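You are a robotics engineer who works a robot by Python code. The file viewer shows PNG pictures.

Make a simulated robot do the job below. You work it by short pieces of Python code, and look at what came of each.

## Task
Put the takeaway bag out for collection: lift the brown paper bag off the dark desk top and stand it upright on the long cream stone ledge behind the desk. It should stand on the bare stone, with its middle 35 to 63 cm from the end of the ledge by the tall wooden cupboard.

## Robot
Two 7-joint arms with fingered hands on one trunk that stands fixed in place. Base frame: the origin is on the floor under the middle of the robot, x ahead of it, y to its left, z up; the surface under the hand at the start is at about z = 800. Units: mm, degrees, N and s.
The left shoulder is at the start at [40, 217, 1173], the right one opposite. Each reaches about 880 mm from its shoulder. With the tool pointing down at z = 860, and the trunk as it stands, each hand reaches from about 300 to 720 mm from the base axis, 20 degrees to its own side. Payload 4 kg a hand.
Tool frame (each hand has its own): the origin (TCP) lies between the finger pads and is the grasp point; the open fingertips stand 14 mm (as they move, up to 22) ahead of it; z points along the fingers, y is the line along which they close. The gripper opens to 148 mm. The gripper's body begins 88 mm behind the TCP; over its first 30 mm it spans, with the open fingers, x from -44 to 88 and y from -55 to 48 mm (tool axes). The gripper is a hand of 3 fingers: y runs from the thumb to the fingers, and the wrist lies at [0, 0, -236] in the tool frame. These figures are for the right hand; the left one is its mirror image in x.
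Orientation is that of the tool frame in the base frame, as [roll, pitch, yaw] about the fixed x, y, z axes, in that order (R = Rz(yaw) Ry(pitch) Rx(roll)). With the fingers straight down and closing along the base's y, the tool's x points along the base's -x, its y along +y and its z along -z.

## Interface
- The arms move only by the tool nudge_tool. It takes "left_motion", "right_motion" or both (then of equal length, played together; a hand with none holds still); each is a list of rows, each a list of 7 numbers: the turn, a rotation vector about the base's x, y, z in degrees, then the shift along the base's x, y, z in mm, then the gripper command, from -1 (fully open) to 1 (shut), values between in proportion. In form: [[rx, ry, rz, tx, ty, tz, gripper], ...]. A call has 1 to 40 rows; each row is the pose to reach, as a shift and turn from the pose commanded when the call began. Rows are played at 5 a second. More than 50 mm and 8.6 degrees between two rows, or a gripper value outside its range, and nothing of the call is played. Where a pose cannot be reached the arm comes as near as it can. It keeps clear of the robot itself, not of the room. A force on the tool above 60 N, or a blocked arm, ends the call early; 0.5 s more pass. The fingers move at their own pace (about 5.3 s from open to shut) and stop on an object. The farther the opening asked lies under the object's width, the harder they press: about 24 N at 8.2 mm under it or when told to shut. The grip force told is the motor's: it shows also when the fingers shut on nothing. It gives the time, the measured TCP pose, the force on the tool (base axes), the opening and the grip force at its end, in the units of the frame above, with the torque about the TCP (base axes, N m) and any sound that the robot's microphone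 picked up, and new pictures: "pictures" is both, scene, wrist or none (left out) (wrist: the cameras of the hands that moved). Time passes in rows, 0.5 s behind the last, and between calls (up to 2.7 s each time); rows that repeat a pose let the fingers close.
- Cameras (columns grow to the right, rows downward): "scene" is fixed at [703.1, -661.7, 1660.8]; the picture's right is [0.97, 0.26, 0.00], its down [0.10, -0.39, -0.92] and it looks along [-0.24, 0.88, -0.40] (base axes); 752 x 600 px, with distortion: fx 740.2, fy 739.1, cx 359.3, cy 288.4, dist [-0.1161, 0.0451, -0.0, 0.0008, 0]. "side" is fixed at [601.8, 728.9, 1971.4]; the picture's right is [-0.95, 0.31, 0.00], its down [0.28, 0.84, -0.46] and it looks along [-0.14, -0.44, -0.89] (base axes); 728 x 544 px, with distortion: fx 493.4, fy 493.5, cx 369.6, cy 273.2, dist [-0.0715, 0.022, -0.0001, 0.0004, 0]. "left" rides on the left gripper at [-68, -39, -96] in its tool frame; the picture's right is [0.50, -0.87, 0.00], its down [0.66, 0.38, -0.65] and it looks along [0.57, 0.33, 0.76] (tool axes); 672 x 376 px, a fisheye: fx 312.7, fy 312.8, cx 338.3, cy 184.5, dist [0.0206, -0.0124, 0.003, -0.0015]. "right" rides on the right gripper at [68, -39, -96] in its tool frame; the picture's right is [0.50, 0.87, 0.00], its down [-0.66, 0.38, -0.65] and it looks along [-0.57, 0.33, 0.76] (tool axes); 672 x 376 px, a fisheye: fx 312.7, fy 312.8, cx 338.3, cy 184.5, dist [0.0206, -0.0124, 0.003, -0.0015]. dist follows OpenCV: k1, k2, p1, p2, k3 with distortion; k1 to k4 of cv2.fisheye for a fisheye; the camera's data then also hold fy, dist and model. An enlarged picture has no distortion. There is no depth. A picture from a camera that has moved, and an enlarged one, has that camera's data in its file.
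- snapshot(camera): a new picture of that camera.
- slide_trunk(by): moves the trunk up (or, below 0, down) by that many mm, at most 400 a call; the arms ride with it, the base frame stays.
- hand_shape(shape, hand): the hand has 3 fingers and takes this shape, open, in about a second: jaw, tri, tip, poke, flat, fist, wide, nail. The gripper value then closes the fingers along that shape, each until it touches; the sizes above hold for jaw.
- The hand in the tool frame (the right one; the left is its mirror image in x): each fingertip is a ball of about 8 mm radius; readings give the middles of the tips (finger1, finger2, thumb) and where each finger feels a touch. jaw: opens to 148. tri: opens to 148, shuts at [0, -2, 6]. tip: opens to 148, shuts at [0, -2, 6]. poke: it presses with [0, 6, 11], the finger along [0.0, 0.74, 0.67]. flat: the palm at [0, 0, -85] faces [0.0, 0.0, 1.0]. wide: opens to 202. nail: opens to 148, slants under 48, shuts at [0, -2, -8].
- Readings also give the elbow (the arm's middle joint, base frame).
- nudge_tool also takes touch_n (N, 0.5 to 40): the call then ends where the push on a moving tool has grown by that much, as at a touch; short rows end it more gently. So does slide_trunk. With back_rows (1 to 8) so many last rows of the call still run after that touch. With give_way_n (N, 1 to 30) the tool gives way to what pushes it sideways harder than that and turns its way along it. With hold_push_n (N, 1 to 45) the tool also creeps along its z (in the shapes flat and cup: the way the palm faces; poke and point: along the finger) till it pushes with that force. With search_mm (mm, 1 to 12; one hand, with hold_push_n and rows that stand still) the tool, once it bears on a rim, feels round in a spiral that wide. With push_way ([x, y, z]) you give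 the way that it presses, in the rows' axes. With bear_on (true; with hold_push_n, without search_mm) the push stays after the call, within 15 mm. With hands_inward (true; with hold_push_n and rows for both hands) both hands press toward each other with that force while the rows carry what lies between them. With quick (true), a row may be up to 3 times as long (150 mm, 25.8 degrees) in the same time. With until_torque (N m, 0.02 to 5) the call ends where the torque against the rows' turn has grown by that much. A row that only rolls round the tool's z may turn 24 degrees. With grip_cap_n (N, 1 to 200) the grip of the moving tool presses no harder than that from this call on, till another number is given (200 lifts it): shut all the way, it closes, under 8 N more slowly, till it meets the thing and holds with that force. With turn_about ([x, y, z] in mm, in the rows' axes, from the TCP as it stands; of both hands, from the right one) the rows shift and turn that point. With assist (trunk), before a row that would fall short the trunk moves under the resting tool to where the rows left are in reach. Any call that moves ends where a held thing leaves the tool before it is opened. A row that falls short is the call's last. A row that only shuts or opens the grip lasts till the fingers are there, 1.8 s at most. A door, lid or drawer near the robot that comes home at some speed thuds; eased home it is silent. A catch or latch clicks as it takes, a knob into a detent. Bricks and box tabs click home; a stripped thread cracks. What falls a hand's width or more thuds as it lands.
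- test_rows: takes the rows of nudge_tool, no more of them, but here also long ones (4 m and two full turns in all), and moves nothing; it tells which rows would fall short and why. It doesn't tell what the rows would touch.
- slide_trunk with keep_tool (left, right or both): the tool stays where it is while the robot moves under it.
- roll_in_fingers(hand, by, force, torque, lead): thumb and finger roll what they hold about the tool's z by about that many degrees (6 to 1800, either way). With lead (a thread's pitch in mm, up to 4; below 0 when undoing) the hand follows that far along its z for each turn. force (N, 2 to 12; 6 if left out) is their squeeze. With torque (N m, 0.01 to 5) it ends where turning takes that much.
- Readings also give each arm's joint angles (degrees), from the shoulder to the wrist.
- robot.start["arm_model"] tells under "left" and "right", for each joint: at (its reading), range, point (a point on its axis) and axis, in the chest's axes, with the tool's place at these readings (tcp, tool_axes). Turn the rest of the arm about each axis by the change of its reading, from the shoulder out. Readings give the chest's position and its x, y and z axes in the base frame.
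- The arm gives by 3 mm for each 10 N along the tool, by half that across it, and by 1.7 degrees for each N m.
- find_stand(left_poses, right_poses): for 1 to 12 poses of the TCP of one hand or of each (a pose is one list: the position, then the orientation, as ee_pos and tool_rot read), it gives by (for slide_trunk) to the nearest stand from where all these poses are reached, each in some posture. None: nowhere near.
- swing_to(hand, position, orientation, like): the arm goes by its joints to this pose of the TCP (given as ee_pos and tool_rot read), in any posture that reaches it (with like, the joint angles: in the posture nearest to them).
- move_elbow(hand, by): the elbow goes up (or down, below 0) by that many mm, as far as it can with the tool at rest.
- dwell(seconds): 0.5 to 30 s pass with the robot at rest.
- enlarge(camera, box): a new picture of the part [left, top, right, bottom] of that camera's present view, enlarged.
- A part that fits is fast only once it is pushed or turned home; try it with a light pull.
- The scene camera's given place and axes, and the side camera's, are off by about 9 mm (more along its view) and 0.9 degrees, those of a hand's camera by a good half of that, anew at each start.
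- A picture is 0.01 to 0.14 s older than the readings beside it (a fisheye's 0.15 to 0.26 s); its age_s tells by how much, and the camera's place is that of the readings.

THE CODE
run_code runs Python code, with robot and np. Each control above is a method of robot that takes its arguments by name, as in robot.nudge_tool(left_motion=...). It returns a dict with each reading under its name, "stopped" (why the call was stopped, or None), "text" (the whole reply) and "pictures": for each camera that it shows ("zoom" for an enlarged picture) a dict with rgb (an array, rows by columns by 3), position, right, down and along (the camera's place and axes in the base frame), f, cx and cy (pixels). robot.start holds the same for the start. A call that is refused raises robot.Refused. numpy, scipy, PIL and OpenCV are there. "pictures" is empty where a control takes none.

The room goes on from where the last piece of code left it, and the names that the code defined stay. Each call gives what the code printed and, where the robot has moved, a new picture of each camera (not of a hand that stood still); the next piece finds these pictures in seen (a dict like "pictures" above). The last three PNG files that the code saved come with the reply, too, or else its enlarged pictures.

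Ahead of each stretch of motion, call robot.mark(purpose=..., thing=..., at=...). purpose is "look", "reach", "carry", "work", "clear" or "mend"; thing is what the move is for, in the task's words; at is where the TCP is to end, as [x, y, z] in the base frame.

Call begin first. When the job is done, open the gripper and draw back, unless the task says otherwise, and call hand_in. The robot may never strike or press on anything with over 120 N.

Request:
begin()

```text
The code runs in /workdir/runs/start0.
clock: 0.0
left_ee_pos: [362.3, 530.6, 1374.4]
left_tool_rot: [179.8, 0.0, 180.0]
left_force: [-0.7, 0.5, 0.9]
left_torque: [0.03, -0.02, 0.01]
left_finger_gap: 147.7
left_gripper_force: 0.0
left_shape: jaw
left_fingertips: [[-71.4, 41.9, 5.8], [71.4, 40.9, 6.0], [-0.2, -81.7, 6.3]]
left_joint angles: [145.9, 12.7, 95.0, 39.9, -35.6, 163.4, 132.3]
left_elbow: [236.9, 327.3, 1460.5]
right_ee_pos: [377.0, 66.9, 1376.4]
right_tool_rot: [-180.0, -0.1, 180.0]
right_force: [0.3, -0.9, -0.6]
right_torque: [-0.02, 0.0, 0.04]
right_finger_gap: 148.0
right_gripper_force: 0.0
right_shape: jaw
right_fingertips: [[70.8, 41.3, 5.8], [-71.1, 41.3, 6.6], [-0.2, -81.9, 6.1]]
right_joint angles: [145.6, -7.9, -97.0, 44.3, -108.7, 160.1, 81.3]
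right_elbow: [242.2, -134.2, 1466.5]
trunk travel left (down, up): [-344.0, 162.0]
chest position: [3.2, 2.0, 1172.8]
chest axes: [[1.0, 0.0004, -0.0037], [-0.0004, 1.0, -0.0019], [0.0037, 0.0019, 1.0]]
at 0 s; pictures: scene, right, left, side
```

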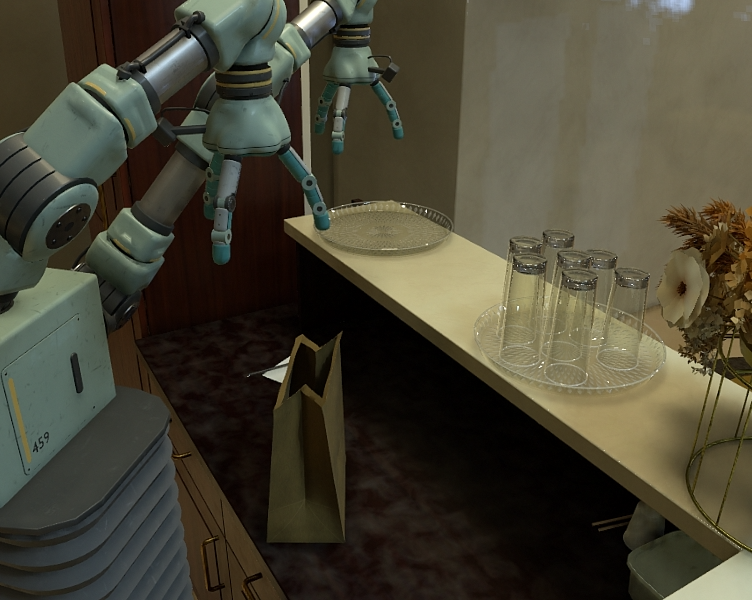

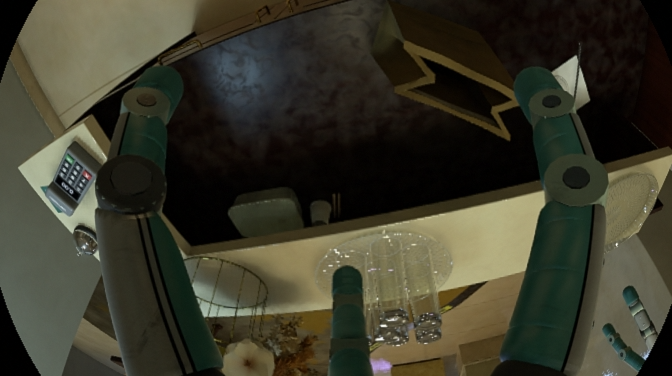

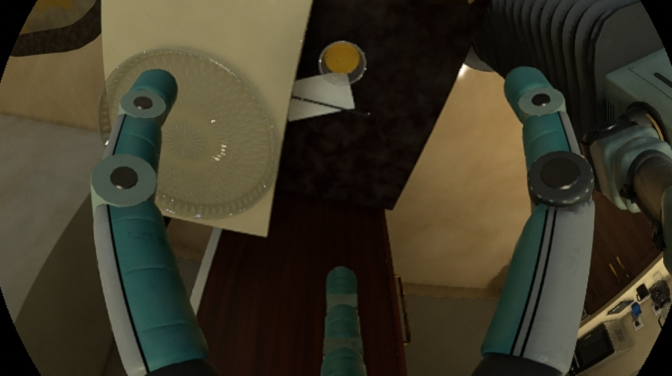

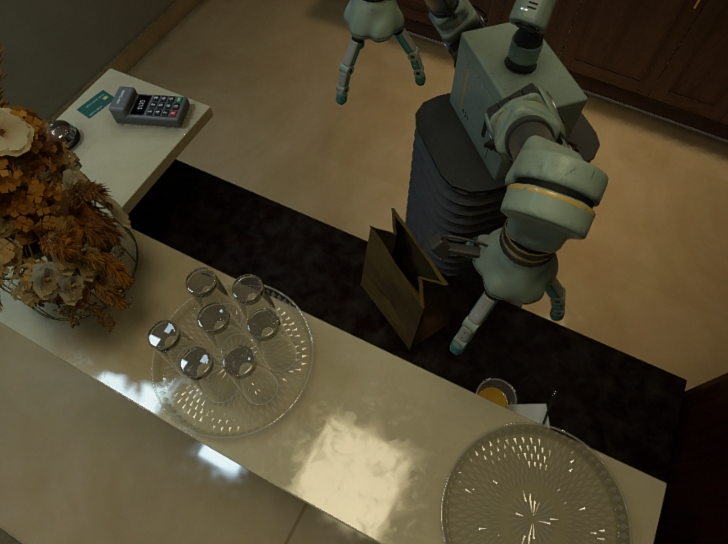

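```python
import numpy as np, cv2
from PIL import Image
S=robot.start
print(S.keys())
for k,p in S['pictures'].items():
    print(k,{a:(b if a!='rgb' else b.shape) for a,b in p.items()})
    Image.fromarray(p['rgb']).save(f's_{k}.png')
print(S['arm_model'])
def up(rgb,name,s=2,g=1.0):
    a=(255*(rgb/255.)**g).astype(np.uint8)
    Image.fromarray(a).resize((rgb.shape[1]*s,rgb.shape[0]*s),Image.BICUBIC).save(name)
up(S['pictures']['scene']['rgb'],'a.png',2,0.6)
up(S['pictures']['side']['rgb'],'b.png',2,0.6)
up(S['pictures']['right']['rgb'],'c.png',2,0.6)
```

```text
dict_keys(['stopped', 'text', 'clock', 'left_ee_pos', 'left_tool_rot', 'left_force', 'left_torque', 'left_finger_gap', 'left_gripper_force', 'left_shape', 'left_fingertips', 'left_joint angles', 'left_elbow', 'right_ee_pos', 'right_tool_rot', 'right_force', 'right_torque', 'right_finger_gap', 'right_gripper_force', 'right_shape', 'right_fingertips', 'right_joint angles', 'right_elbow', 'trunk travel left (down, up)', 'chest position', 'chest axes', 'pictures', 'arm_model'])
scene {'position': array([ 703.1, -661.7, 1660.8]), 'right': array([0.966 , 0.2585, 0.    ]), 'down': array([ 0.104 , -0.3884, -0.9156]), 'along': array([-0.2367,  0.8845, -0.4021]), 'f': 740.2, 'cx': 359.3, 'cy': 288.4, 'fy': 739.1, 'dist': array([-0.1161,  0.0451, -0.    ,  0.0008,  0.    ]), 'model': 'radial', 'age_s': 0.086, 'rgb': (600, 752, 3)}
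right {'position': array([ 310.5,   27.6, 1472.2]), 'right': array([-5.001e-01,  8.660e-01, -7.000e-04]), 'down': array([0.6561, 0.3795, 0.6524]), 'along': array([ 0.5653,  0.3257, -0.7578]), 'f': 312.7, 'cx': 338.3, 'cy': 184.5, 'fy': 312.8, 'dist': array([ 0.0206, -0.0124,  0.003 , -0.0015]), 'model': 'fisheye', 'age_s': 0.23, 'rgb': (376, 672, 3)}
left {'position': array([ 429.7,  491.6, 1470.4]), 'right': array([-4.996e-01, -8.663e-01, -6.000e-04]), 'down': array([-0.6554,  0.3776,  0.6541]), 'along': array([-0.5664,  0.3271, -0.7564]), 'f': 312.7, 'cx': 338.3, 'cy': 184.5, 'fy': 312.8, 'dist': array([ 0.0206, -0.0124,  0.003 , -0.0015]), 'model': 'fisheye', 'age_s': 0.205, 'rgb': (376, 672, 3)}
side {'position': array([ 601.8,  728.9, 1971.4]), 'right': array([-0.9499,  0.3126,  0.    ]), 'down': array([ 0.2771,  0.8423, -0.4624]), 'along': array([-0.1445, -0.4392, -0.8867]), 'f': 493.4, 'cx': 369.6, 'cy': 273.2, 'fy': 493.5, 'dist': array([-0.0715,  0.022 , -0.0001,  0.0004,  0.    ]), 'model': 'radial', 'age_s': 0.083, 'rgb': (544, 728, 3)}
{'left': {'at': [145.89, 12.67, 94.96, 39.89, -35.6, 163.45, 132.33], 'range': [[-66.0, 170.0], [-23.0, 147.0], [-147.0, 147.0], [2.0, 144.0], [-164.0, 164.0], [-164.0, 164.0], [-172.0, 172.0]], 'point': [[35.7, 144.2, 1.2], [35.7, 214.3, 1.4], [95.3, 238.2, 90.1], [232.9, 323.1, 290.4], [278.8, 375.2, 353.6], [351.6, 524.5, 443.4], [352.1, 524.8, 388.4]], 'axis': [[0.0, -1.0, -0.0019], [-0.83, -0.0011, 0.5577], [-0.5441, -0.2177, -0.8102], [-0.8375, 0.0834, 0.54], [-0.3854, -0.7907, -0.4756], [-0.5872, -0.6425, 0.4924], [-0.0078, -0.0051, 1.0]], 'slides': [False, False, False, False, False, False, False], 'tcp': [353.5, 525.7, 207.8], 'tool_axes': [[-1.0, 0.0003, -0.0078], [0.0003, 1.0, 0.0051], [0.0078, 0.0051, -1.0]]}, 'right':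 {'at': [145.57, -7.9, -97.02, 44.35, -108.72, 160.08, 81.29], 'range': [[-66.0, 170.0], [-23.0, 147.0], [-147.0, 147.0], [2.0, 144.0], [-164.0, 164.0], [-164.0, 164.0], [-172.0, 172.0]], 'point': [[35.7, -148.6, 0.7], [35.7, -218.8, 0.5], [96.7, -203.9, 90.3], [239.9, -139.6, 294.4], [288.0, -88.1, 356.4], [366.5, 60.1, 443.3], [366.8, 60.3, 388.3]], 'axis': [[0.0, -1.0, -0.0019], [0.8269, 0.0011, -0.5624], [0.5571, 0.1359, 0.8193], [-0.8301, 0.1201, 0.5445], [0.4154, 0.7846, 0.4603], [0.1335, 0.8579, -0.4962], [0.0061, 0.0037, -1.0]], 'slides': [False, False, False, False, False, False, False], 'tcp': [367.9, 61.0, 207.6], 'tool_axes': [[-1.0, -0.0009, -0.0061], [-0.0009, 1.0, 0.0037], [0.0061, 0.0037, -1.0]]}}
at 0 s; pictures: a.png, b.png, c.png
```

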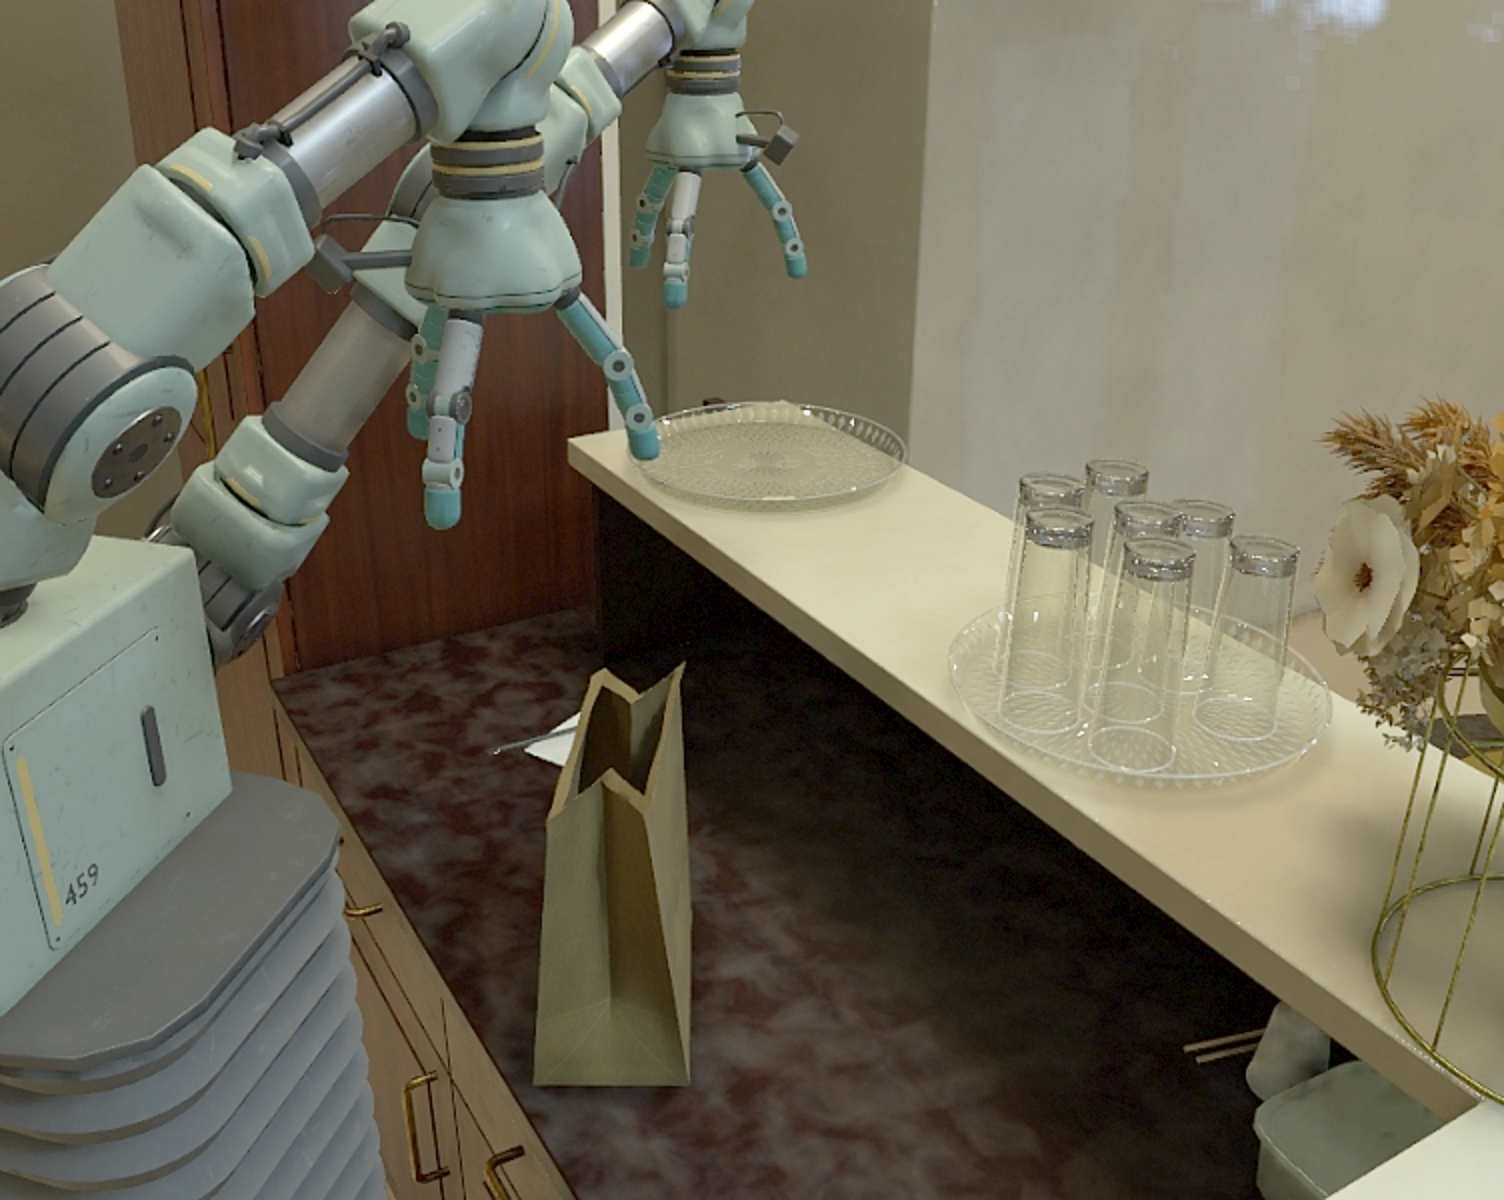

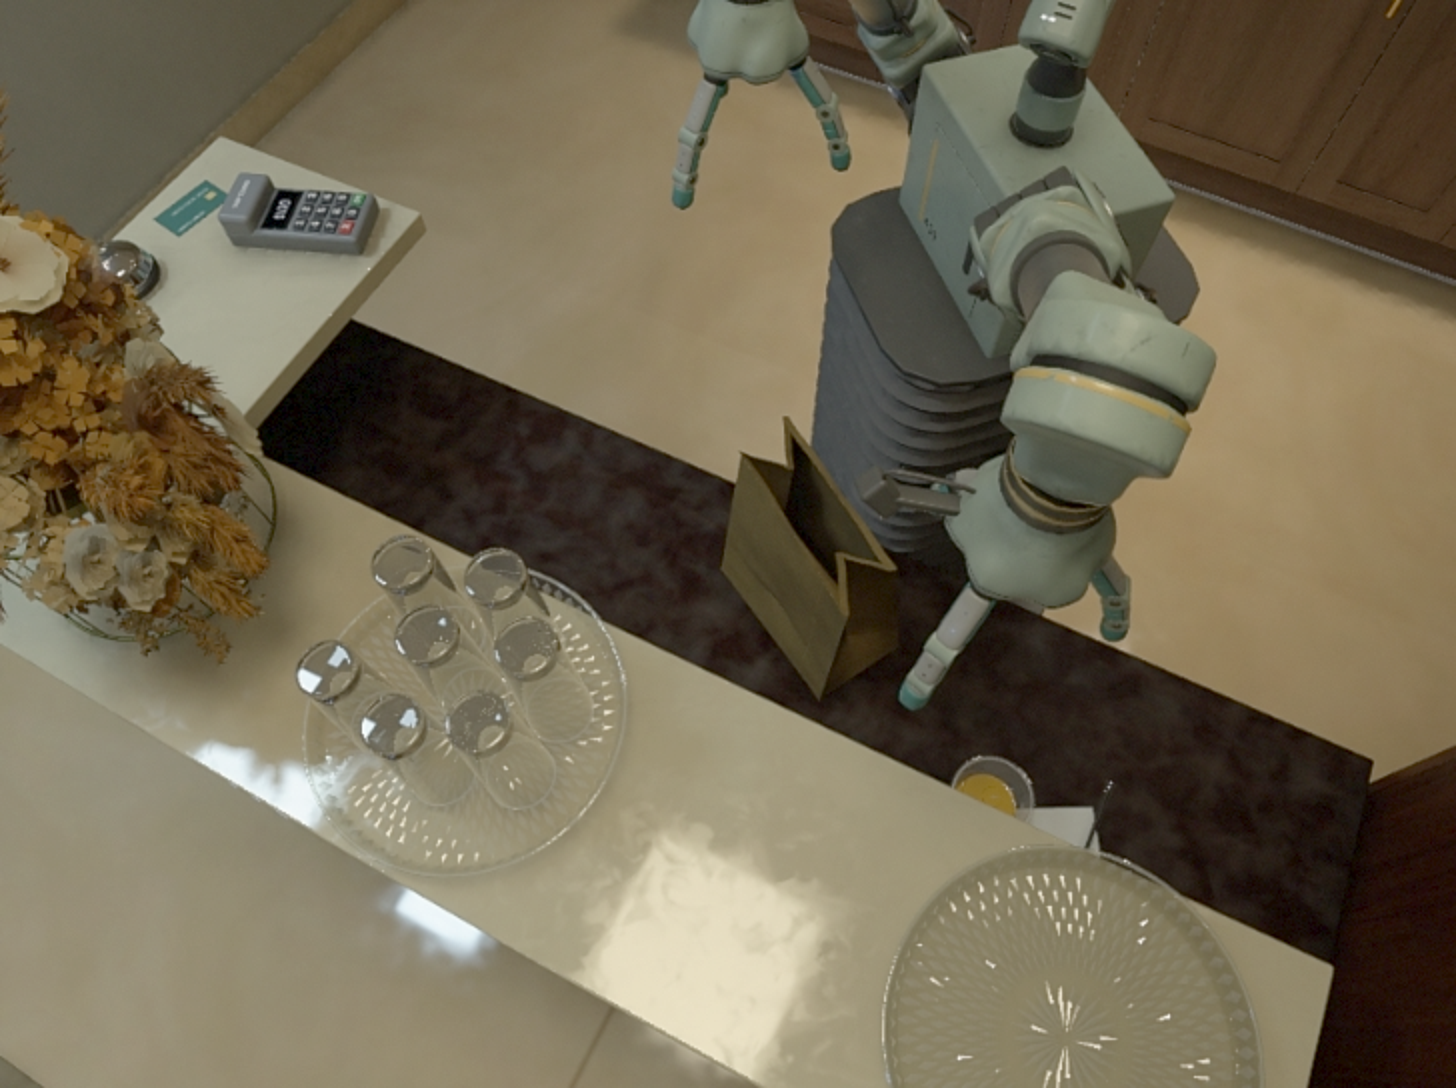

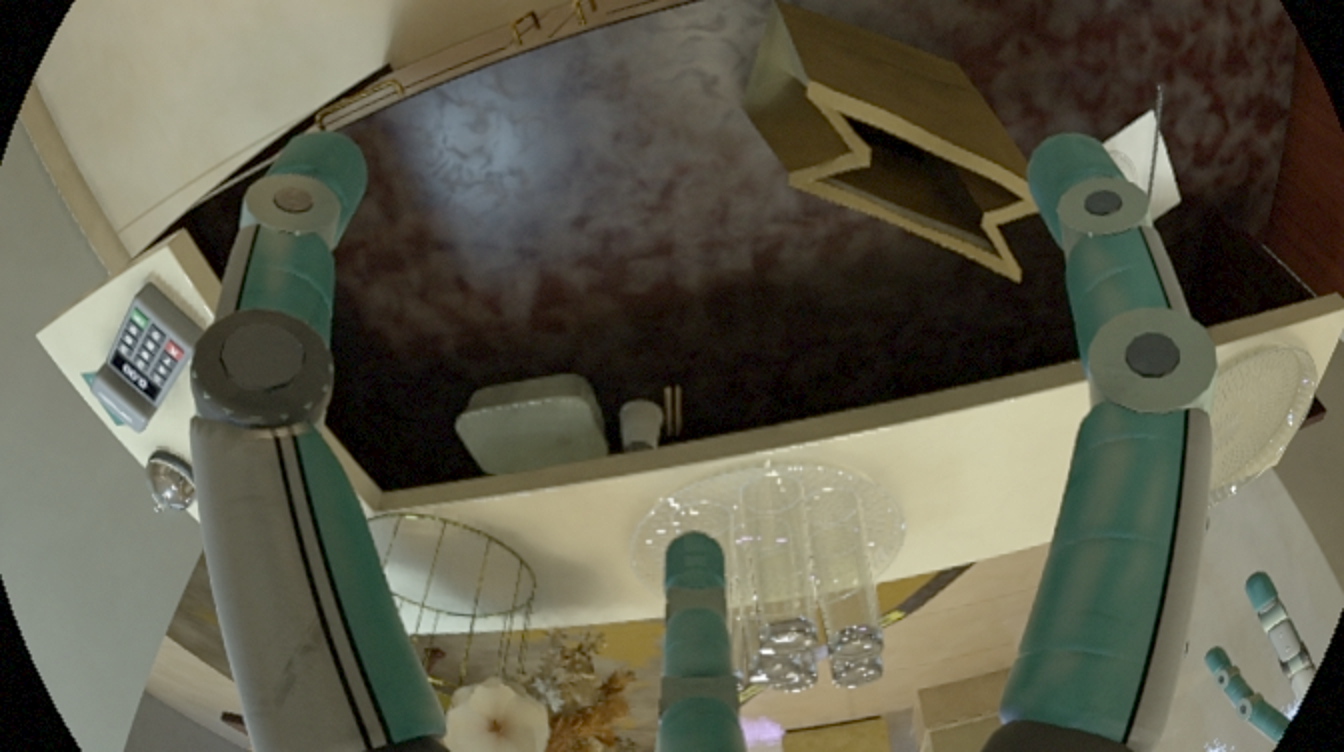

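```python
Z={}
def zoom(cam,box,name,g=0.6):
    r=robot.enlarge(camera=cam,box=box)
    p=r['pictures']['zoom']; Z[name]=p
    a=(255*(p['rgb']/255.)**g).astype(np.uint8)
    Image.fromarray(a).save(name+'.png')
    print(name,{a:(b if a!='rgb' else b.shape) for a,b in p.items()})
    return p
zoom('scene',[200,315,440,555],'z1')
zoom('side',[330,195,490,355],'z2')
zoom('right',[355,0,535,160],'z3')
```

```text
z1 {'position': array([ 703.1, -661.7, 1660.8]), 'right': array([0.966 , 0.2585, 0.    ]), 'down': array([ 0.104 , -0.3884, -0.9156]), 'along': array([-0.2367,  0.8845, -0.4021]), 'f': 1803.4, 'cx': 474.4, 'cy': -64.9, 'age_s': 0.086, 'rgb': (599, 752, 3)}
z2 {'position': array([ 601.8,  728.9, 1971.4]), 'right': array([-0.9499,  0.3126,  0.    ]), 'down': array([ 0.2771,  0.8423, -0.4624]), 'along': array([-0.1445, -0.4392, -0.8867]), 'f': 1664.7, 'cx': 226.5, 'cy': 265.1, 'age_s': 0.083, 'rgb': (543, 728, 3)}
z3 {'position': array([ 310.5,   27.6, 1472.2]), 'right': array([-5.001e-01,  8.660e-01, -7.000e-04]), 'down': array([0.6561, 0.3795, 0.6524]), 'along': array([ 0.5653,  0.3257, -0.7578]), 'f': 857.1, 'cx': -46.1, 'cy': 706.1, 'age_s': 0.23, 'rgb': (672, 672, 3)}
at 0 s; pictures: z1.png, z2.png, z3.png
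```

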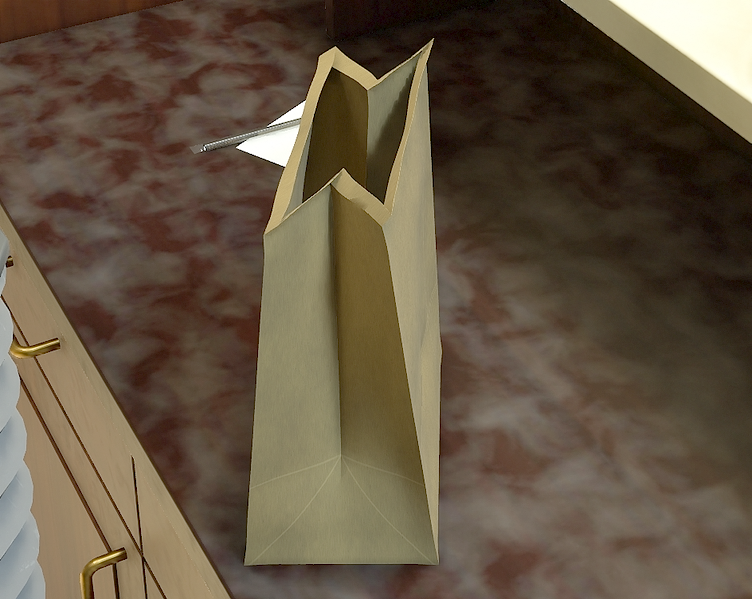

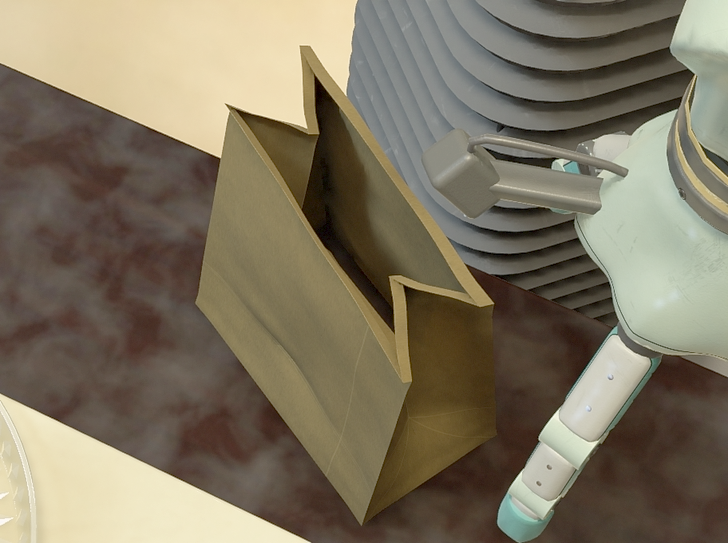

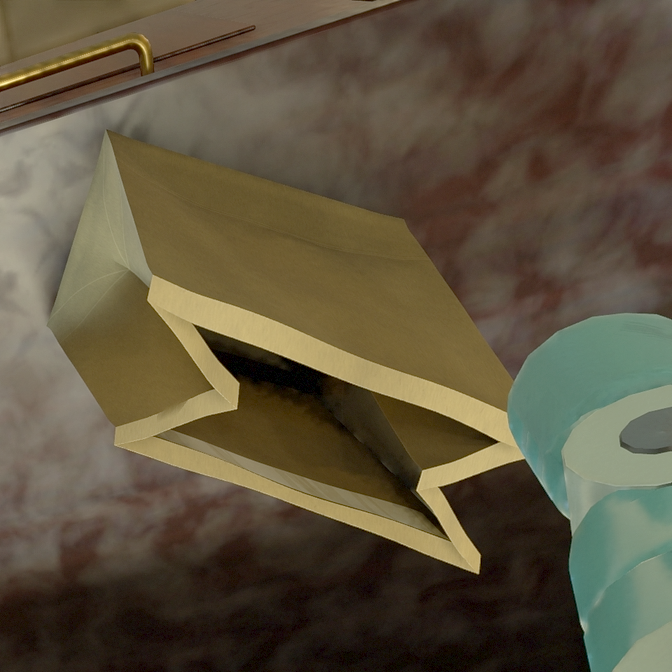

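```python
P=dict(S['pictures'])
def ray(p,u,v):
    fy=p.get('fy',p['f'])
    K=np.array([[p['f'],0,p['cx']],[0,fy,p['cy']],[0,0,1]])
    pt=np.array([[[u,v]]],float)
    if 'dist' in p and p.get('model')=='fisheye':
        x,y=cv2.fisheye.undistortPoints(pt,K,np.array(p['dist']))[0,0]
    elif 'dist' in p:
        x,y=cv2.undistortPointsIter(pt,K,np.array(p['dist']),None,None,(3,100,1e-9))[0,0]
    else:
        x,y=(u-p['cx'])/p['f'],(v-p['cy'])/fy
    d=x*np.array(p['right'])+y*np.array(p['down'])+np.array(p['along'])
    return np.array(p['position'],float),d/np.linalg.norm(d)
def proj(p,X):
    X=np.atleast_2d(X)-p['position']
    c=np.stack([X@p['right'],X@p['down'],X@p['along']],1)
    fy=p.get('fy',p['f'])
    K=np.array([[p['f'],0,p['cx']],[0,fy,p['cy']],[0,0,1]])
    if p.get('model')=='fisheye':
        return cv2.fisheye.projectPoints(c[None],np.zeros(3),np.zeros(3),K,np.array(p['dist']))[0][0]
    return cv2.projectPoints(c,np.zeros(3),np.zeros(3),K,np.array(p.get('dist',np.zeros(5))))[0][:,0]
def tri(*obs):
    A=np.zeros((3,3));b=np.zeros(3);rs=[]
    for p,u,v in obs:
        o,d=ray(p,u,v);M=np.eye(3)-np.outer(d,d);A+=M;b+=M@o;rs.append((o,M))
    X=np.linalg.solve(A,b)
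    return X.round(1),[round(float(np.linalg.norm(M@(X-o))),1) for o,M in rs]
def onz(p,u,v,z):
    o,d=ray(p,u,v);return (o+d*(z-o[2])/d[2]).round(1)
z1,z2,z3=Z['z1'],Z['z2'],Z['z3']
print('A',tri((z1,264,234),(z2,305,46),(z3,151,280)))
print('B',tri((z1,385,226),(z2,226,104),(z3,115,443)))
print('C',tri((z1,328,50),(z2,493,305)))
print('D',tri((z1,433,39),(z2,410,382),(z3,479,573)))
print('A0',tri((z1,245,565),(z3,107,130)))
print('B0',tri((z1,438,564),(z2,196,303),(z3,48,324)))
print('C0',tri((z2,496,434),(z3,403,219)))
print('D0',tri((z2,362,526),(z1,441,350)),onz(z2,362,526,800))
print('gussetR',tri((z1,343,169),(z2,318,134),(z3,238,408)))
print('gussetL',tri((z1,368,90),(z2,391,277),(z3,418,489)))
zoom('scene',[270,170,470,300],'z4')
zoom('side',[420,350,728,544],'z5')
zoom('left',[90,0,420,260],'z6')
```

```text
A (array([ 358. ,  152.4, 1085.3]), [4.3, 2.2, 5.3])
B (array([ 421.8,  180.4, 1085.6]), [3.1, 0.5, 3.3])
C (array([ 321.4,  369.6, 1095.4]), [2.4, 2.4])
D (array([ 384.1,  395.7, 1089.6]), [9.9, 3.2, 10.0])
A0 (array([332.6, 148.7, 841. ]), [4.2, 4.2])
B0 (array([447.8, 186.6, 832. ]), [5.6, 1.6, 6.6])
C0 (array([269.2, 354.4, 818.6]), [1.0, 1.0])
D0 (array([392.8, 396.9, 840.3]), [1.4, 1.4]) [383.9 384.8 800. ]
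gussetR (array([ 378.9,  221.1, 1090.9]), [7.1, 3.9, 6.8])
gussetL (array([ 365.5,  326.5, 1086.4]), [5.3, 2.3, 5.7])
z4 {'position': array([ 703.1, -661.7, 1660.8]), 'right': array([0.966 , 0.2585, 0.    ]), 'down': array([ 0.104 , -0.3884, -0.9156]), 'along': array([-0.2367,  0.8845, -0.4021]), 'f': 2770.1, 'cx': 335.7, 'cy': 500.8, 'age_s': 0.086, 'rgb': (599, 752, 3)}
z5 {'position': array([ 601.8,  728.9, 1971.4]), 'right': array([-0.9499,  0.3126,  0.    ]), 'down': array([ 0.2771,  0.8423, -0.4624]), 'along': array([-0.1445, -0.4392, -0.8867]), 'f': 1104.9, 'cx': -113.1, 'cy': -109.9, 'age_s': 0.083, 'rgb': (543, 728, 3)}
z6 {'position': array([ 429.7,  491.6, 1470.4]), 'right': array([-4.996e-01, -8.663e-01, -6.000e-04]), 'down': array([-0.6554,  0.3776,  0.6541]), 'along': array([-0.5664,  0.3271, -0.7564]), 'f': 448.7, 'cx': 536.3, 'cy': 464.9, 'age_s': 0.205, 'rgb': (672, 672, 3)}
at 0 s; pictures: z4.png, z5.png, z6.png
```

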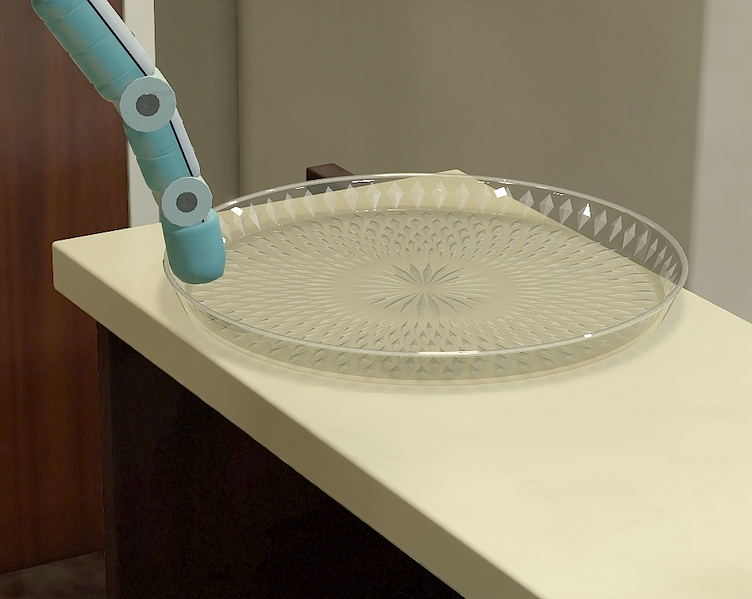

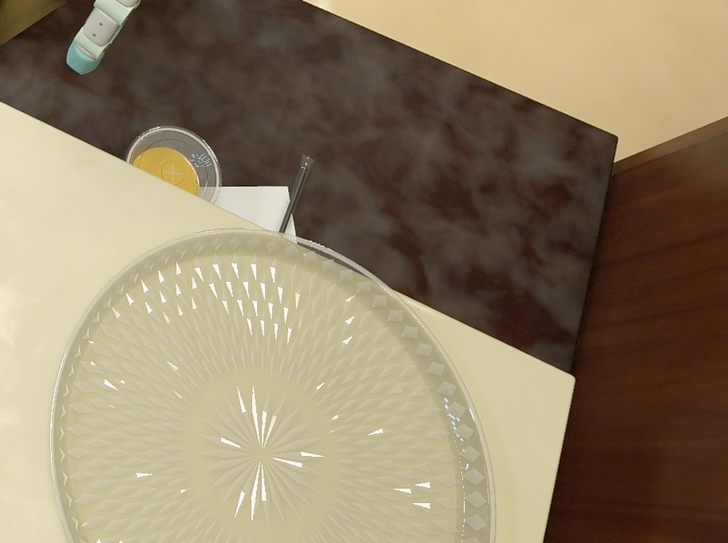

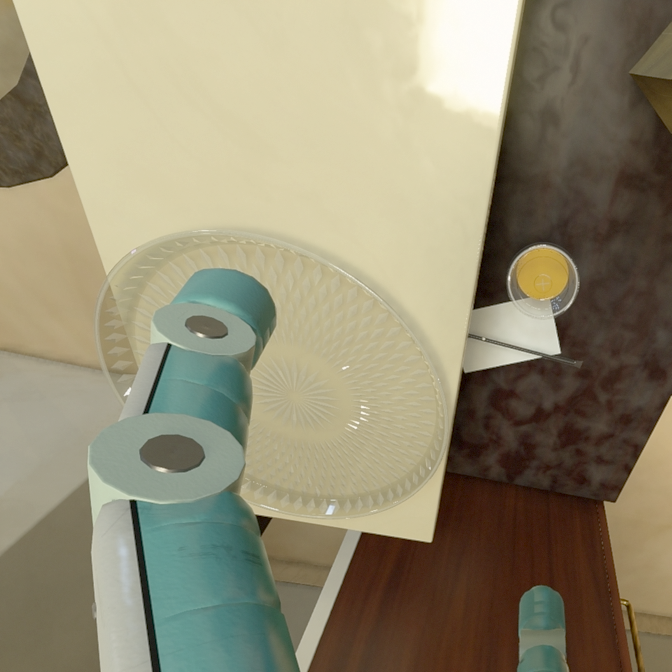

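```python
z4,z5,z6=Z['z4'],Z['z5'],Z['z6']
print('ledge corner',tri((z4,53,241),(z5,574,378),(z6,431,542)))
print('tray centre',tri((z4,424,290),(z5,261,455),(z6,295,398)))
print('desk corner',tri((P['scene'],136,341),(z5,617,137),(z6,617,502)))
print('straw',tri((z1,194,150),(z5,308,156),(z6,581,365)))
print('napkin',tri((z1,237,147),(z5,288,187),(z6,562,353)))
zoom('scene',[190,90,430,280],'z7')
zoom('side',[320,20,440,120],'z8')
zoom('side',[430,230,590,370],'z9')
```

```text
ledge corner (array([ 128.8,  821. , 1129.8]), [6.6, 6.0, 10.9])
tray centre (array([ 357. ,  797.6, 1129.1]), [9.0, 4.5, 12.1])
desk corner (array([-198.5,  675.1,  853.5]), [2.4, 3.9, 5.7])
straw (array([110.2, 598.1, 854.6]), [1.9, 0.8, 1.4])
napkin (array([141.7, 617.2, 851. ]), [2.4, 1.6, 3.4])
z7 {'position': array([ 703.1, -661.7, 1660.8]), 'right': array([0.966 , 0.2585, 0.    ]), 'down': array([ 0.104 , -0.3884, -0.9156]), 'along': array([-0.2367,  0.8845, -0.4021]), 'f': 2289.2, 'cx': 531.4, 'cy': 624.3, 'age_s': 0.086, 'rgb': (599, 752, 3)}
z8 {'position': array([ 601.8,  728.9, 1971.4]), 'right': array([-0.9499,  0.3126,  0.    ]), 'down': array([ 0.2771,  0.8423, -0.4624]), 'along': array([-0.1445, -0.4392, -0.8867]), 'f': 2580.2, 'cx': 308.7, 'cy': 1349.1, 'age_s': 0.083, 'rgb': (543, 728, 3)}
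z9 {'position': array([ 601.8,  728.9, 1971.4]), 'right': array([-0.9499,  0.3126,  0.    ]), 'down': array([ 0.2771,  0.8423, -0.4624]), 'along': array([-0.1445, -0.4392, -0.8867]), 'f': 1884.6, 'cx': -179.1, 'cy': 167.2, 'age_s': 0.083, 'rgb': (543, 728, 3)}
at 0 s; pictures: z7.png, z8.png, z9.png
```

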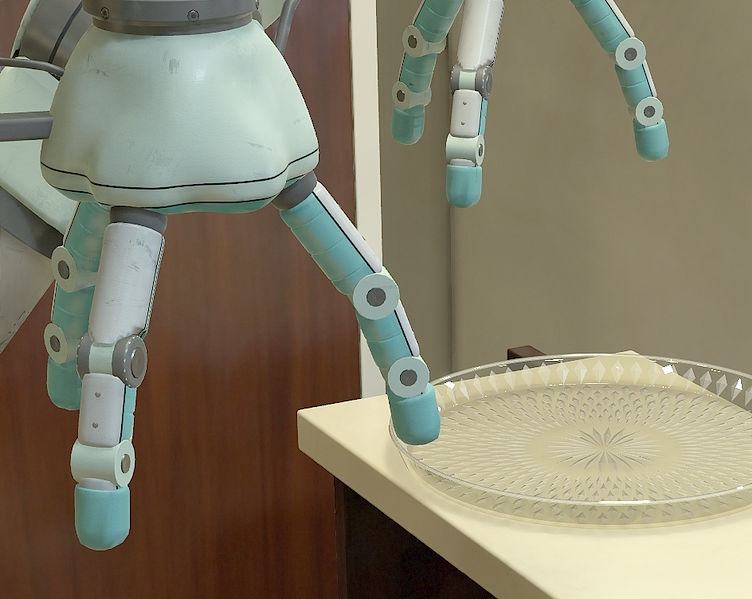

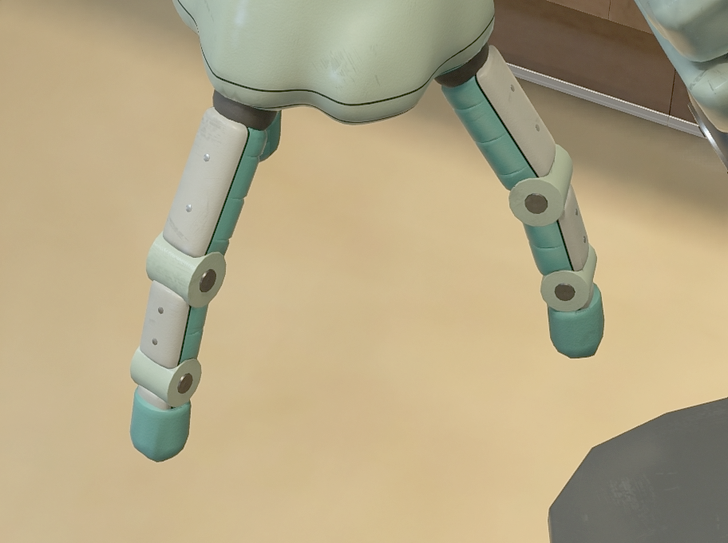

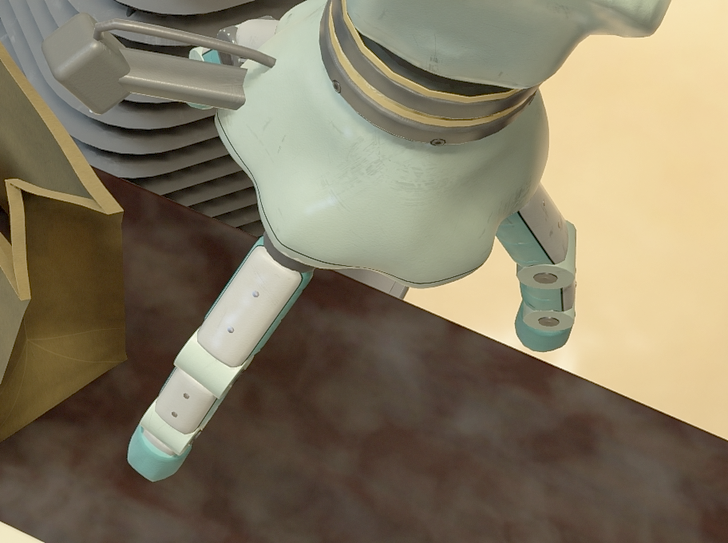

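```python
from scipy.spatial.transform import Rotation as Rot
from scipy.optimize import least_squares
z7,z8,z9=Z['z7'],Z['z8'],Z['z9']
def Rm(e): return Rot.from_euler('xyz',e,degrees=True).as_matrix()
def tips(r,h): return np.array(r[h+'_ee_pos'])+np.array(r[h+'_fingertips'])@Rm(r[h+'_tool_rot']).T
TL,TR=tips(S,'left'),tips(S,'right')
print(TL,TR)
for n in ['z7','z8','z9']: print(n,proj(Z[n],TL).round(),proj(Z[n],TR).round())
print(proj(P['left'],TL).round(),proj(P['right'],TR).round())
zoom('scene',[560,380,752,600],'z10')
zoom('side',[80,50,240,260],'z11')
zoom('right',[0,90,260,290],'z12')
```

```text
[[ 433.7         572.51999051 1368.74629363]
 [ 290.9         571.52069473 1368.5428042 ]
 [ 362.5         448.92248885 1367.81485216]] [[ 306.18998493  108.2        1370.72357808]
 [ 448.08837254  108.2        1369.67591721]
 [ 377.18935319  -15.         1370.29966023]]
z7 [[637. 193.]
 [392. 179.]
 [450. 239.]] [[ 58. 432.]
 [405. 467.]
 [ 90. 567.]]
z8 [[ 764. 1762.]
 [1288. 1588.]
 [ 829. 1263.]] [[573. 354.]
 [159. 455.]
 [253. 161.]]
z9 [[154. 469.]
 [536. 342.]
 [201. 105.]] [[  14. -560.]
 [-288. -486.]
 [-220. -701.]]
[[150.  83.]
 [339. 276.]
 [523.  82.]] [[528.  83.]
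 [340. 275.]
 [153.  82.]]
z10 {'position': array([ 703.1, -661.7, 1660.8]), 'right': array([0.966 , 0.2585, 0.    ]), 'down': array([ 0.104 , -0.3884, -0.9156]), 'along': array([-0.2367,  0.8845, -0.4021]), 'f': 1890.8, 'cx': -310.7, 'cy': -236.7, 'age_s': 0.086, 'rgb': (599, 752, 3)}
z11 {'position': array([ 601.8,  728.9, 1971.4]), 'right': array([-0.9499,  0.3126,  0.    ]), 'down': array([ 0.2771,  0.8423, -0.4624]), 'along': array([-0.1445, -0.4392, -0.8867]), 'f': 1229.2, 'cx': 900.1, 'cy': 575.8, 'age_s': 0.083, 'rgb': (543, 728, 3)}
z12 {'position': array([ 310.5,   27.6, 1472.2]), 'right': array([-5.001e-01,  8.660e-01, -7.000e-04]), 'down': array([0.6561, 0.3795, 0.6524]), 'along': array([ 0.5653,  0.3257, -0.7578]), 'f': 249.7, 'cx': 535.3, 'cy': 136.4, 'age_s': 0.23, 'rgb': (672, 672, 3)}
at 0 s; pictures: z10.png, z11.png, z12.png
```

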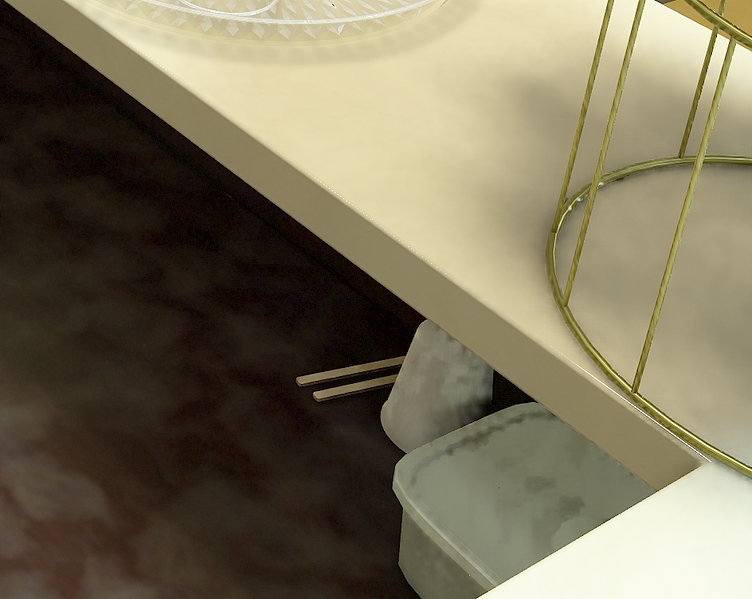

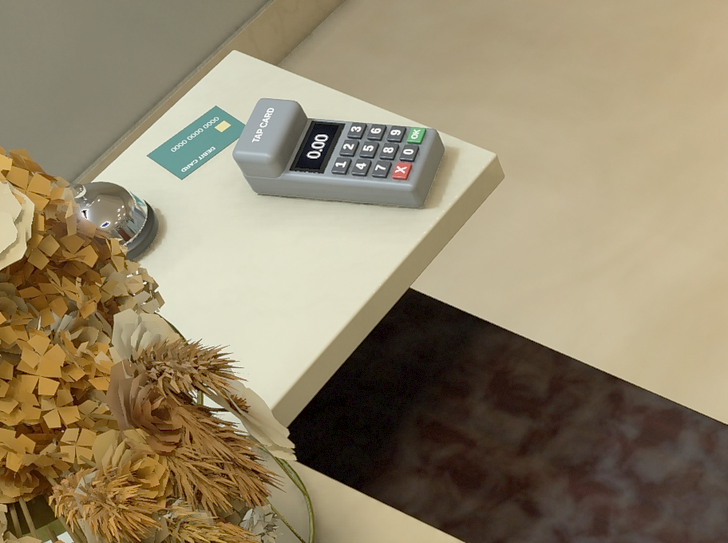

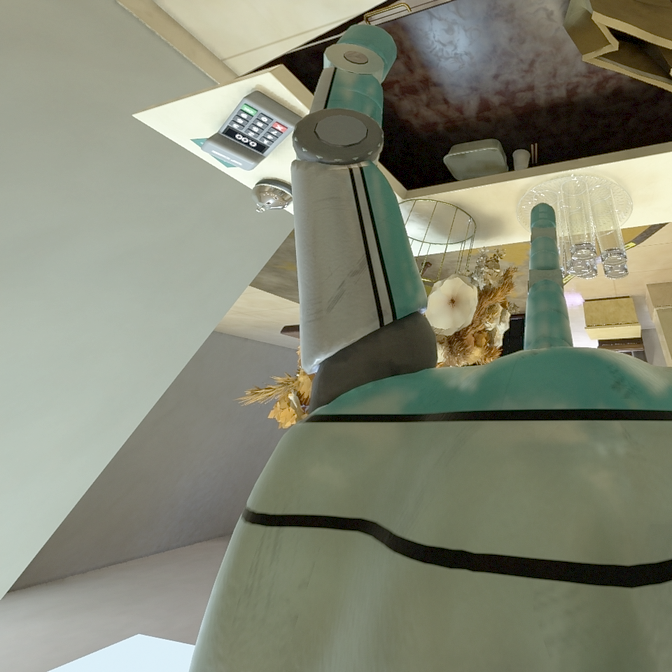

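```python
z10,z11,z12=Z['z10'],Z['z11'],Z['z12']
camof={'z1':'scene','z4':'scene','z7':'scene','z10':'scene','z2':'side','z5':'side','z8':'side','z9':'side','z11':'side','z3':'right','z12':'right','z6':'left'}
for k in P: Z[k]=P[k]; camof[k]=k
cams=['scene','side','right','left']
pts={'A':[('z1',264,234),('z2',303,46),('z3',152,278)],
'B':[('z1',385,226),('z2',226,104),('z3',115,443)],
'C':[('z1',322,55),('z2',493,305)],
'D':[('z1',433,39),('z2',410,382),('z3',479,573),('z6',630,74)],
'A0':[('z1',245,565),('z3',107,130)],
'B0':[('z1',438,564),('z2',196,303),('z3',48,324)],
'C0':[('z2',496,434),('z3',403,219)],
'gR':[('z1',343,169),('z2',318,134),('z3',238,406)],
'gL':[('z1',368,90),('z2',391,277),('z3',418,489)],
'Lc':[('z4',53,241),('z5',574,378),('z6',431,542)],
'tray':[('z4',424,290),('z5',261,455),('z6',295,398)],
'desk':[('scene',136,341),('z5',617,137),('z6',617,502)],
'straw':[('z1',194,150),('z5',308,156),('z6',581,365),('right',580,43)],
'nap':[('z1',237,147),('z5',288,187),('z6',562,353),('right',575.5,55.5)],
'Li':[('z10',706,462),('right',190,254)],
'Ls1':[('z11',235,50),('z12',132,115)],
'Ls2':[('z11',497,154),('z12',270,70)],
}
pts['D']=pts['D'][:3]
known=[(TL[0],'z7',652,146),(TL[1],'z7',407,130),(TL[2],'z7',464,192),(TR[0],'z7',67,390),(TR[1],'z7',416,424),(TR[2],'z7',103,527),
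(TR[0],'z8',576,337),(TR[1],'z8',159,439),(TL[0],'z9',157,457),(TL[1],'z9',541,329)]
def corr(p,x):
    q=dict(p);R=Rot.from_rotvec(np.radians(x[3:6])).as_matrix()
    q['position']=p['position']+x[:3]
    for k in ['right','down','along']: q[k]=R@p[k]
    return q
names=list(pts)
X0=np.array([tri(*[(Z[n],u,v) for n,u,v in pts[k]])[0] for k in names])
def res(x):
    cx={c:x[6*i:6*i+6] for i,c in enumerate(cams)};X=x[24:].reshape(-1,3);r=[]
    def e(Xp,n,u,v,s):
        o,d=ray(corr(Z[n],cx[camof[n]]),u,v);w=Xp-o
        r.extend((w-d*(w@d))/s)
    for k,Xp in zip(names,X):
        for n,u,v in pts[k]: e(Xp,n,u,v,1.5)
    for Xp,n,u,v in known: e(Xp,n,u,v,2.0)
    for c in cams:
        s=1 if c in('scene','side') else .6
        r.extend(cx[c][:3]/(6*s));r.extend(cx[c][3:]/(.6*s))
    D=dict(zip(names,X))
    for k in ['B0','C0','desk','nap']: r.append((D[k][2]-D['A0'][2])/2.5)
    for k in ['Li','Ls1','Ls2']: r.append((D[k][2]-D['Lc'][2])/2.5)
    return np.array(r)
sol=least_squares(res,np.r_[np.zeros(24),X0.ravel()],loss='soft_l1')
CX={c:sol.x[6*i:6*i+6] for i,c in enumerate(cams)}
print(sol.cost,{c:v.round(2) for c,v in CX.items()})
W=dict(zip(names,sol.x[24:].reshape(-1,3)))
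C={n:corr(Z[n],CX[camof[n]]) for n in camof}
for k in names: print(k,W[k].round(1),tri(*[(C[n],u,v) for n,u,v in pts[k]]))
```

```text
26.0168790404223 {'scene': array([ 3.7 ,  3.18,  4.21, -1.33, -0.25,  0.55]), 'side': array([-0.05,  0.3 , -2.38,  0.19, -0.17, -0.08]), 'right': array([-3.24, -8.49,  1.91,  0.26, -0.09, -0.09]), 'left': array([ 3.27, -2.9 , -1.03, -0.34, -0.36, -0.51])}
A [ 355.5  148.1 1066.2] (array([ 355.9,  148.1, 1066. ]), [1.3, 2.7, 1.8])
B [ 421.2  176.6 1067.7] (array([ 421.2,  176.8, 1067.7]), [2.3, 0.4, 2.5])
C [ 313.   362.  1065.3] (array([ 313. ,  362. , 1065.3]), [0.2, 0.2])
D [ 381.9  395.7 1071. ] (array([ 381.8,  395.8, 1071. ]), [1.4, 1.8, 0.8])
A0 [327.9 148.2 806.7] (array([328. , 147.7, 808. ]), [0.1, 0.1])
B0 [447.6 182.5 806.7] (array([447.6, 182.5, 806.7]), [0.6, 0.7, 0.3])
C0 [268.2 356.5 806.3] (array([268.1, 356.5, 805.7]), [0.6, 0.6])
gR [ 377.3  218.2 1071.8] (array([ 376.8,  218.3, 1071.9]), [2.2, 3.0, 1.5])
gL [ 364.   325.9 1067.2] (array([ 363.1,  325.8, 1067.5]), [4.4, 1.9, 3.5])
Lc [ 111.9  835.1 1091.6] (array([ 112.4,  834.5, 1092.7]), [0.9, 0.4, 0.6])
tray [ 351.4  808.1 1094.9] (array([ 351.4,  808.1, 1094.9]), [0.1, 0.6, 0.5])
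desk [-226.1  681.4  806.5] (array([-226.1,  681.4,  806.3]), [1.3, 1.1, 1.2])
straw [ 96.4 599.1 811.4] (array([ 96.3, 599.4, 811.3]), [0.4, 1.8, 2.2, 0.6])
nap [128.6 619.2 806.6] (array([128.5, 619.2, 806.6]), [0.9, 0.4, 0.1, 1.0])
Li [ 9.4630e+02 -1.0000e+00  1.0883e+03] (array([ 9.4680e+02, -7.0000e-01,  1.0874e+03]), [0.5, 0.5])
Ls1 [ 921.1 -495.9 1093. ] (array([ 920.4, -494.8, 1094.1]), [0.3, 0.3])
Ls2 [ 688.8 -267.  1090.1] (array([ 689.4, -268. , 1088.8]), [0.8, 0.8])
at 0 s; pictures: none, as the robot has not moved
```

```python
Lc=W['Lc'].copy(); es=W['Li']-Lc; es[2]=0; es/=np.linalg.norm(es); et=np.array([-es[1],es[0],0])
print(es,et)
def ortho(p,z,name,g=0.7):
    s,t=np.meshgrid(np.arange(-100,1200),np.arange(500,-550,-1))
    X=Lc*[1,1,0]+s[...,None]*es+t[...,None]*et+[0,0,z]
    uv=proj(p,X.reshape(-1,3)).reshape(*s.shape,2).astype(np.float32)
    im=cv2.remap((255*(p['rgb']/255.)**g).astype(np.uint8),uv[...,0],uv[...,1],cv2.INTER_CUBIC)
    for a in range(0,1200,100):
        cv2.line(im,(a+100,0),(a+100,1049),(0,120,255),1);cv2.putText(im,str(a),(a+102,15),0,.45,(255,0,0))
    for a in range(-500,500,100):
        cv2.line(im,(0,500-a),(1299,500-a),(0,120,255),1);cv2.putText(im,str(a),(2,498-a),0,.45,(255,0,0))
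    Image.fromarray(im).save(name)
ortho(C['side'],1091,'o1.png');ortho(C['scene'],1091,'o2.png')
def st(X): d=np.array(X)-Lc; return np.array([d@es,d@et,X[2]]).round(1)
def xyz(s,t,z): return Lc*[1,1,0]+s*es+t*et+[0,0,z]
for k in names: print(k,st(W[k]))
print(xyz(490,150,1091))
```

```text
[ 0.70638673 -0.7078261   0.        ] [0.7078261  0.70638673 0.        ]
A [ 658.3 -312.8 1066.2]
B [ 684.6 -246.2 1067.7]
C [ 476.9 -191.8 1065.3]
D [ 501.7 -119.2 1071. ]
A0 [ 638.7 -332.3  806.7]
B0 [ 699.  -223.4  806.7]
C0 [ 449.1 -227.4  806.3]
gR [ 624.1 -247.9 1071.8]
gL [ 538.5 -181.2 1067.2]
Lc [   0.     0.  1091.6]
tray [ 188.3  150.5 1094.9]
desk [-129.9 -347.8  806.5]
straw [ 156.1 -177.7  811.4]
nap [ 164.6 -140.7  806.6]
Li [1181.3    0.  1088.3]
Ls1 [1513.7 -367.5 1093. ]
Ls2 [1187.6 -370.1 1090.1]
[ 564.19771791  594.21195688 1091.        ]
at 0 s; pictures: o1.png, o2.png
```

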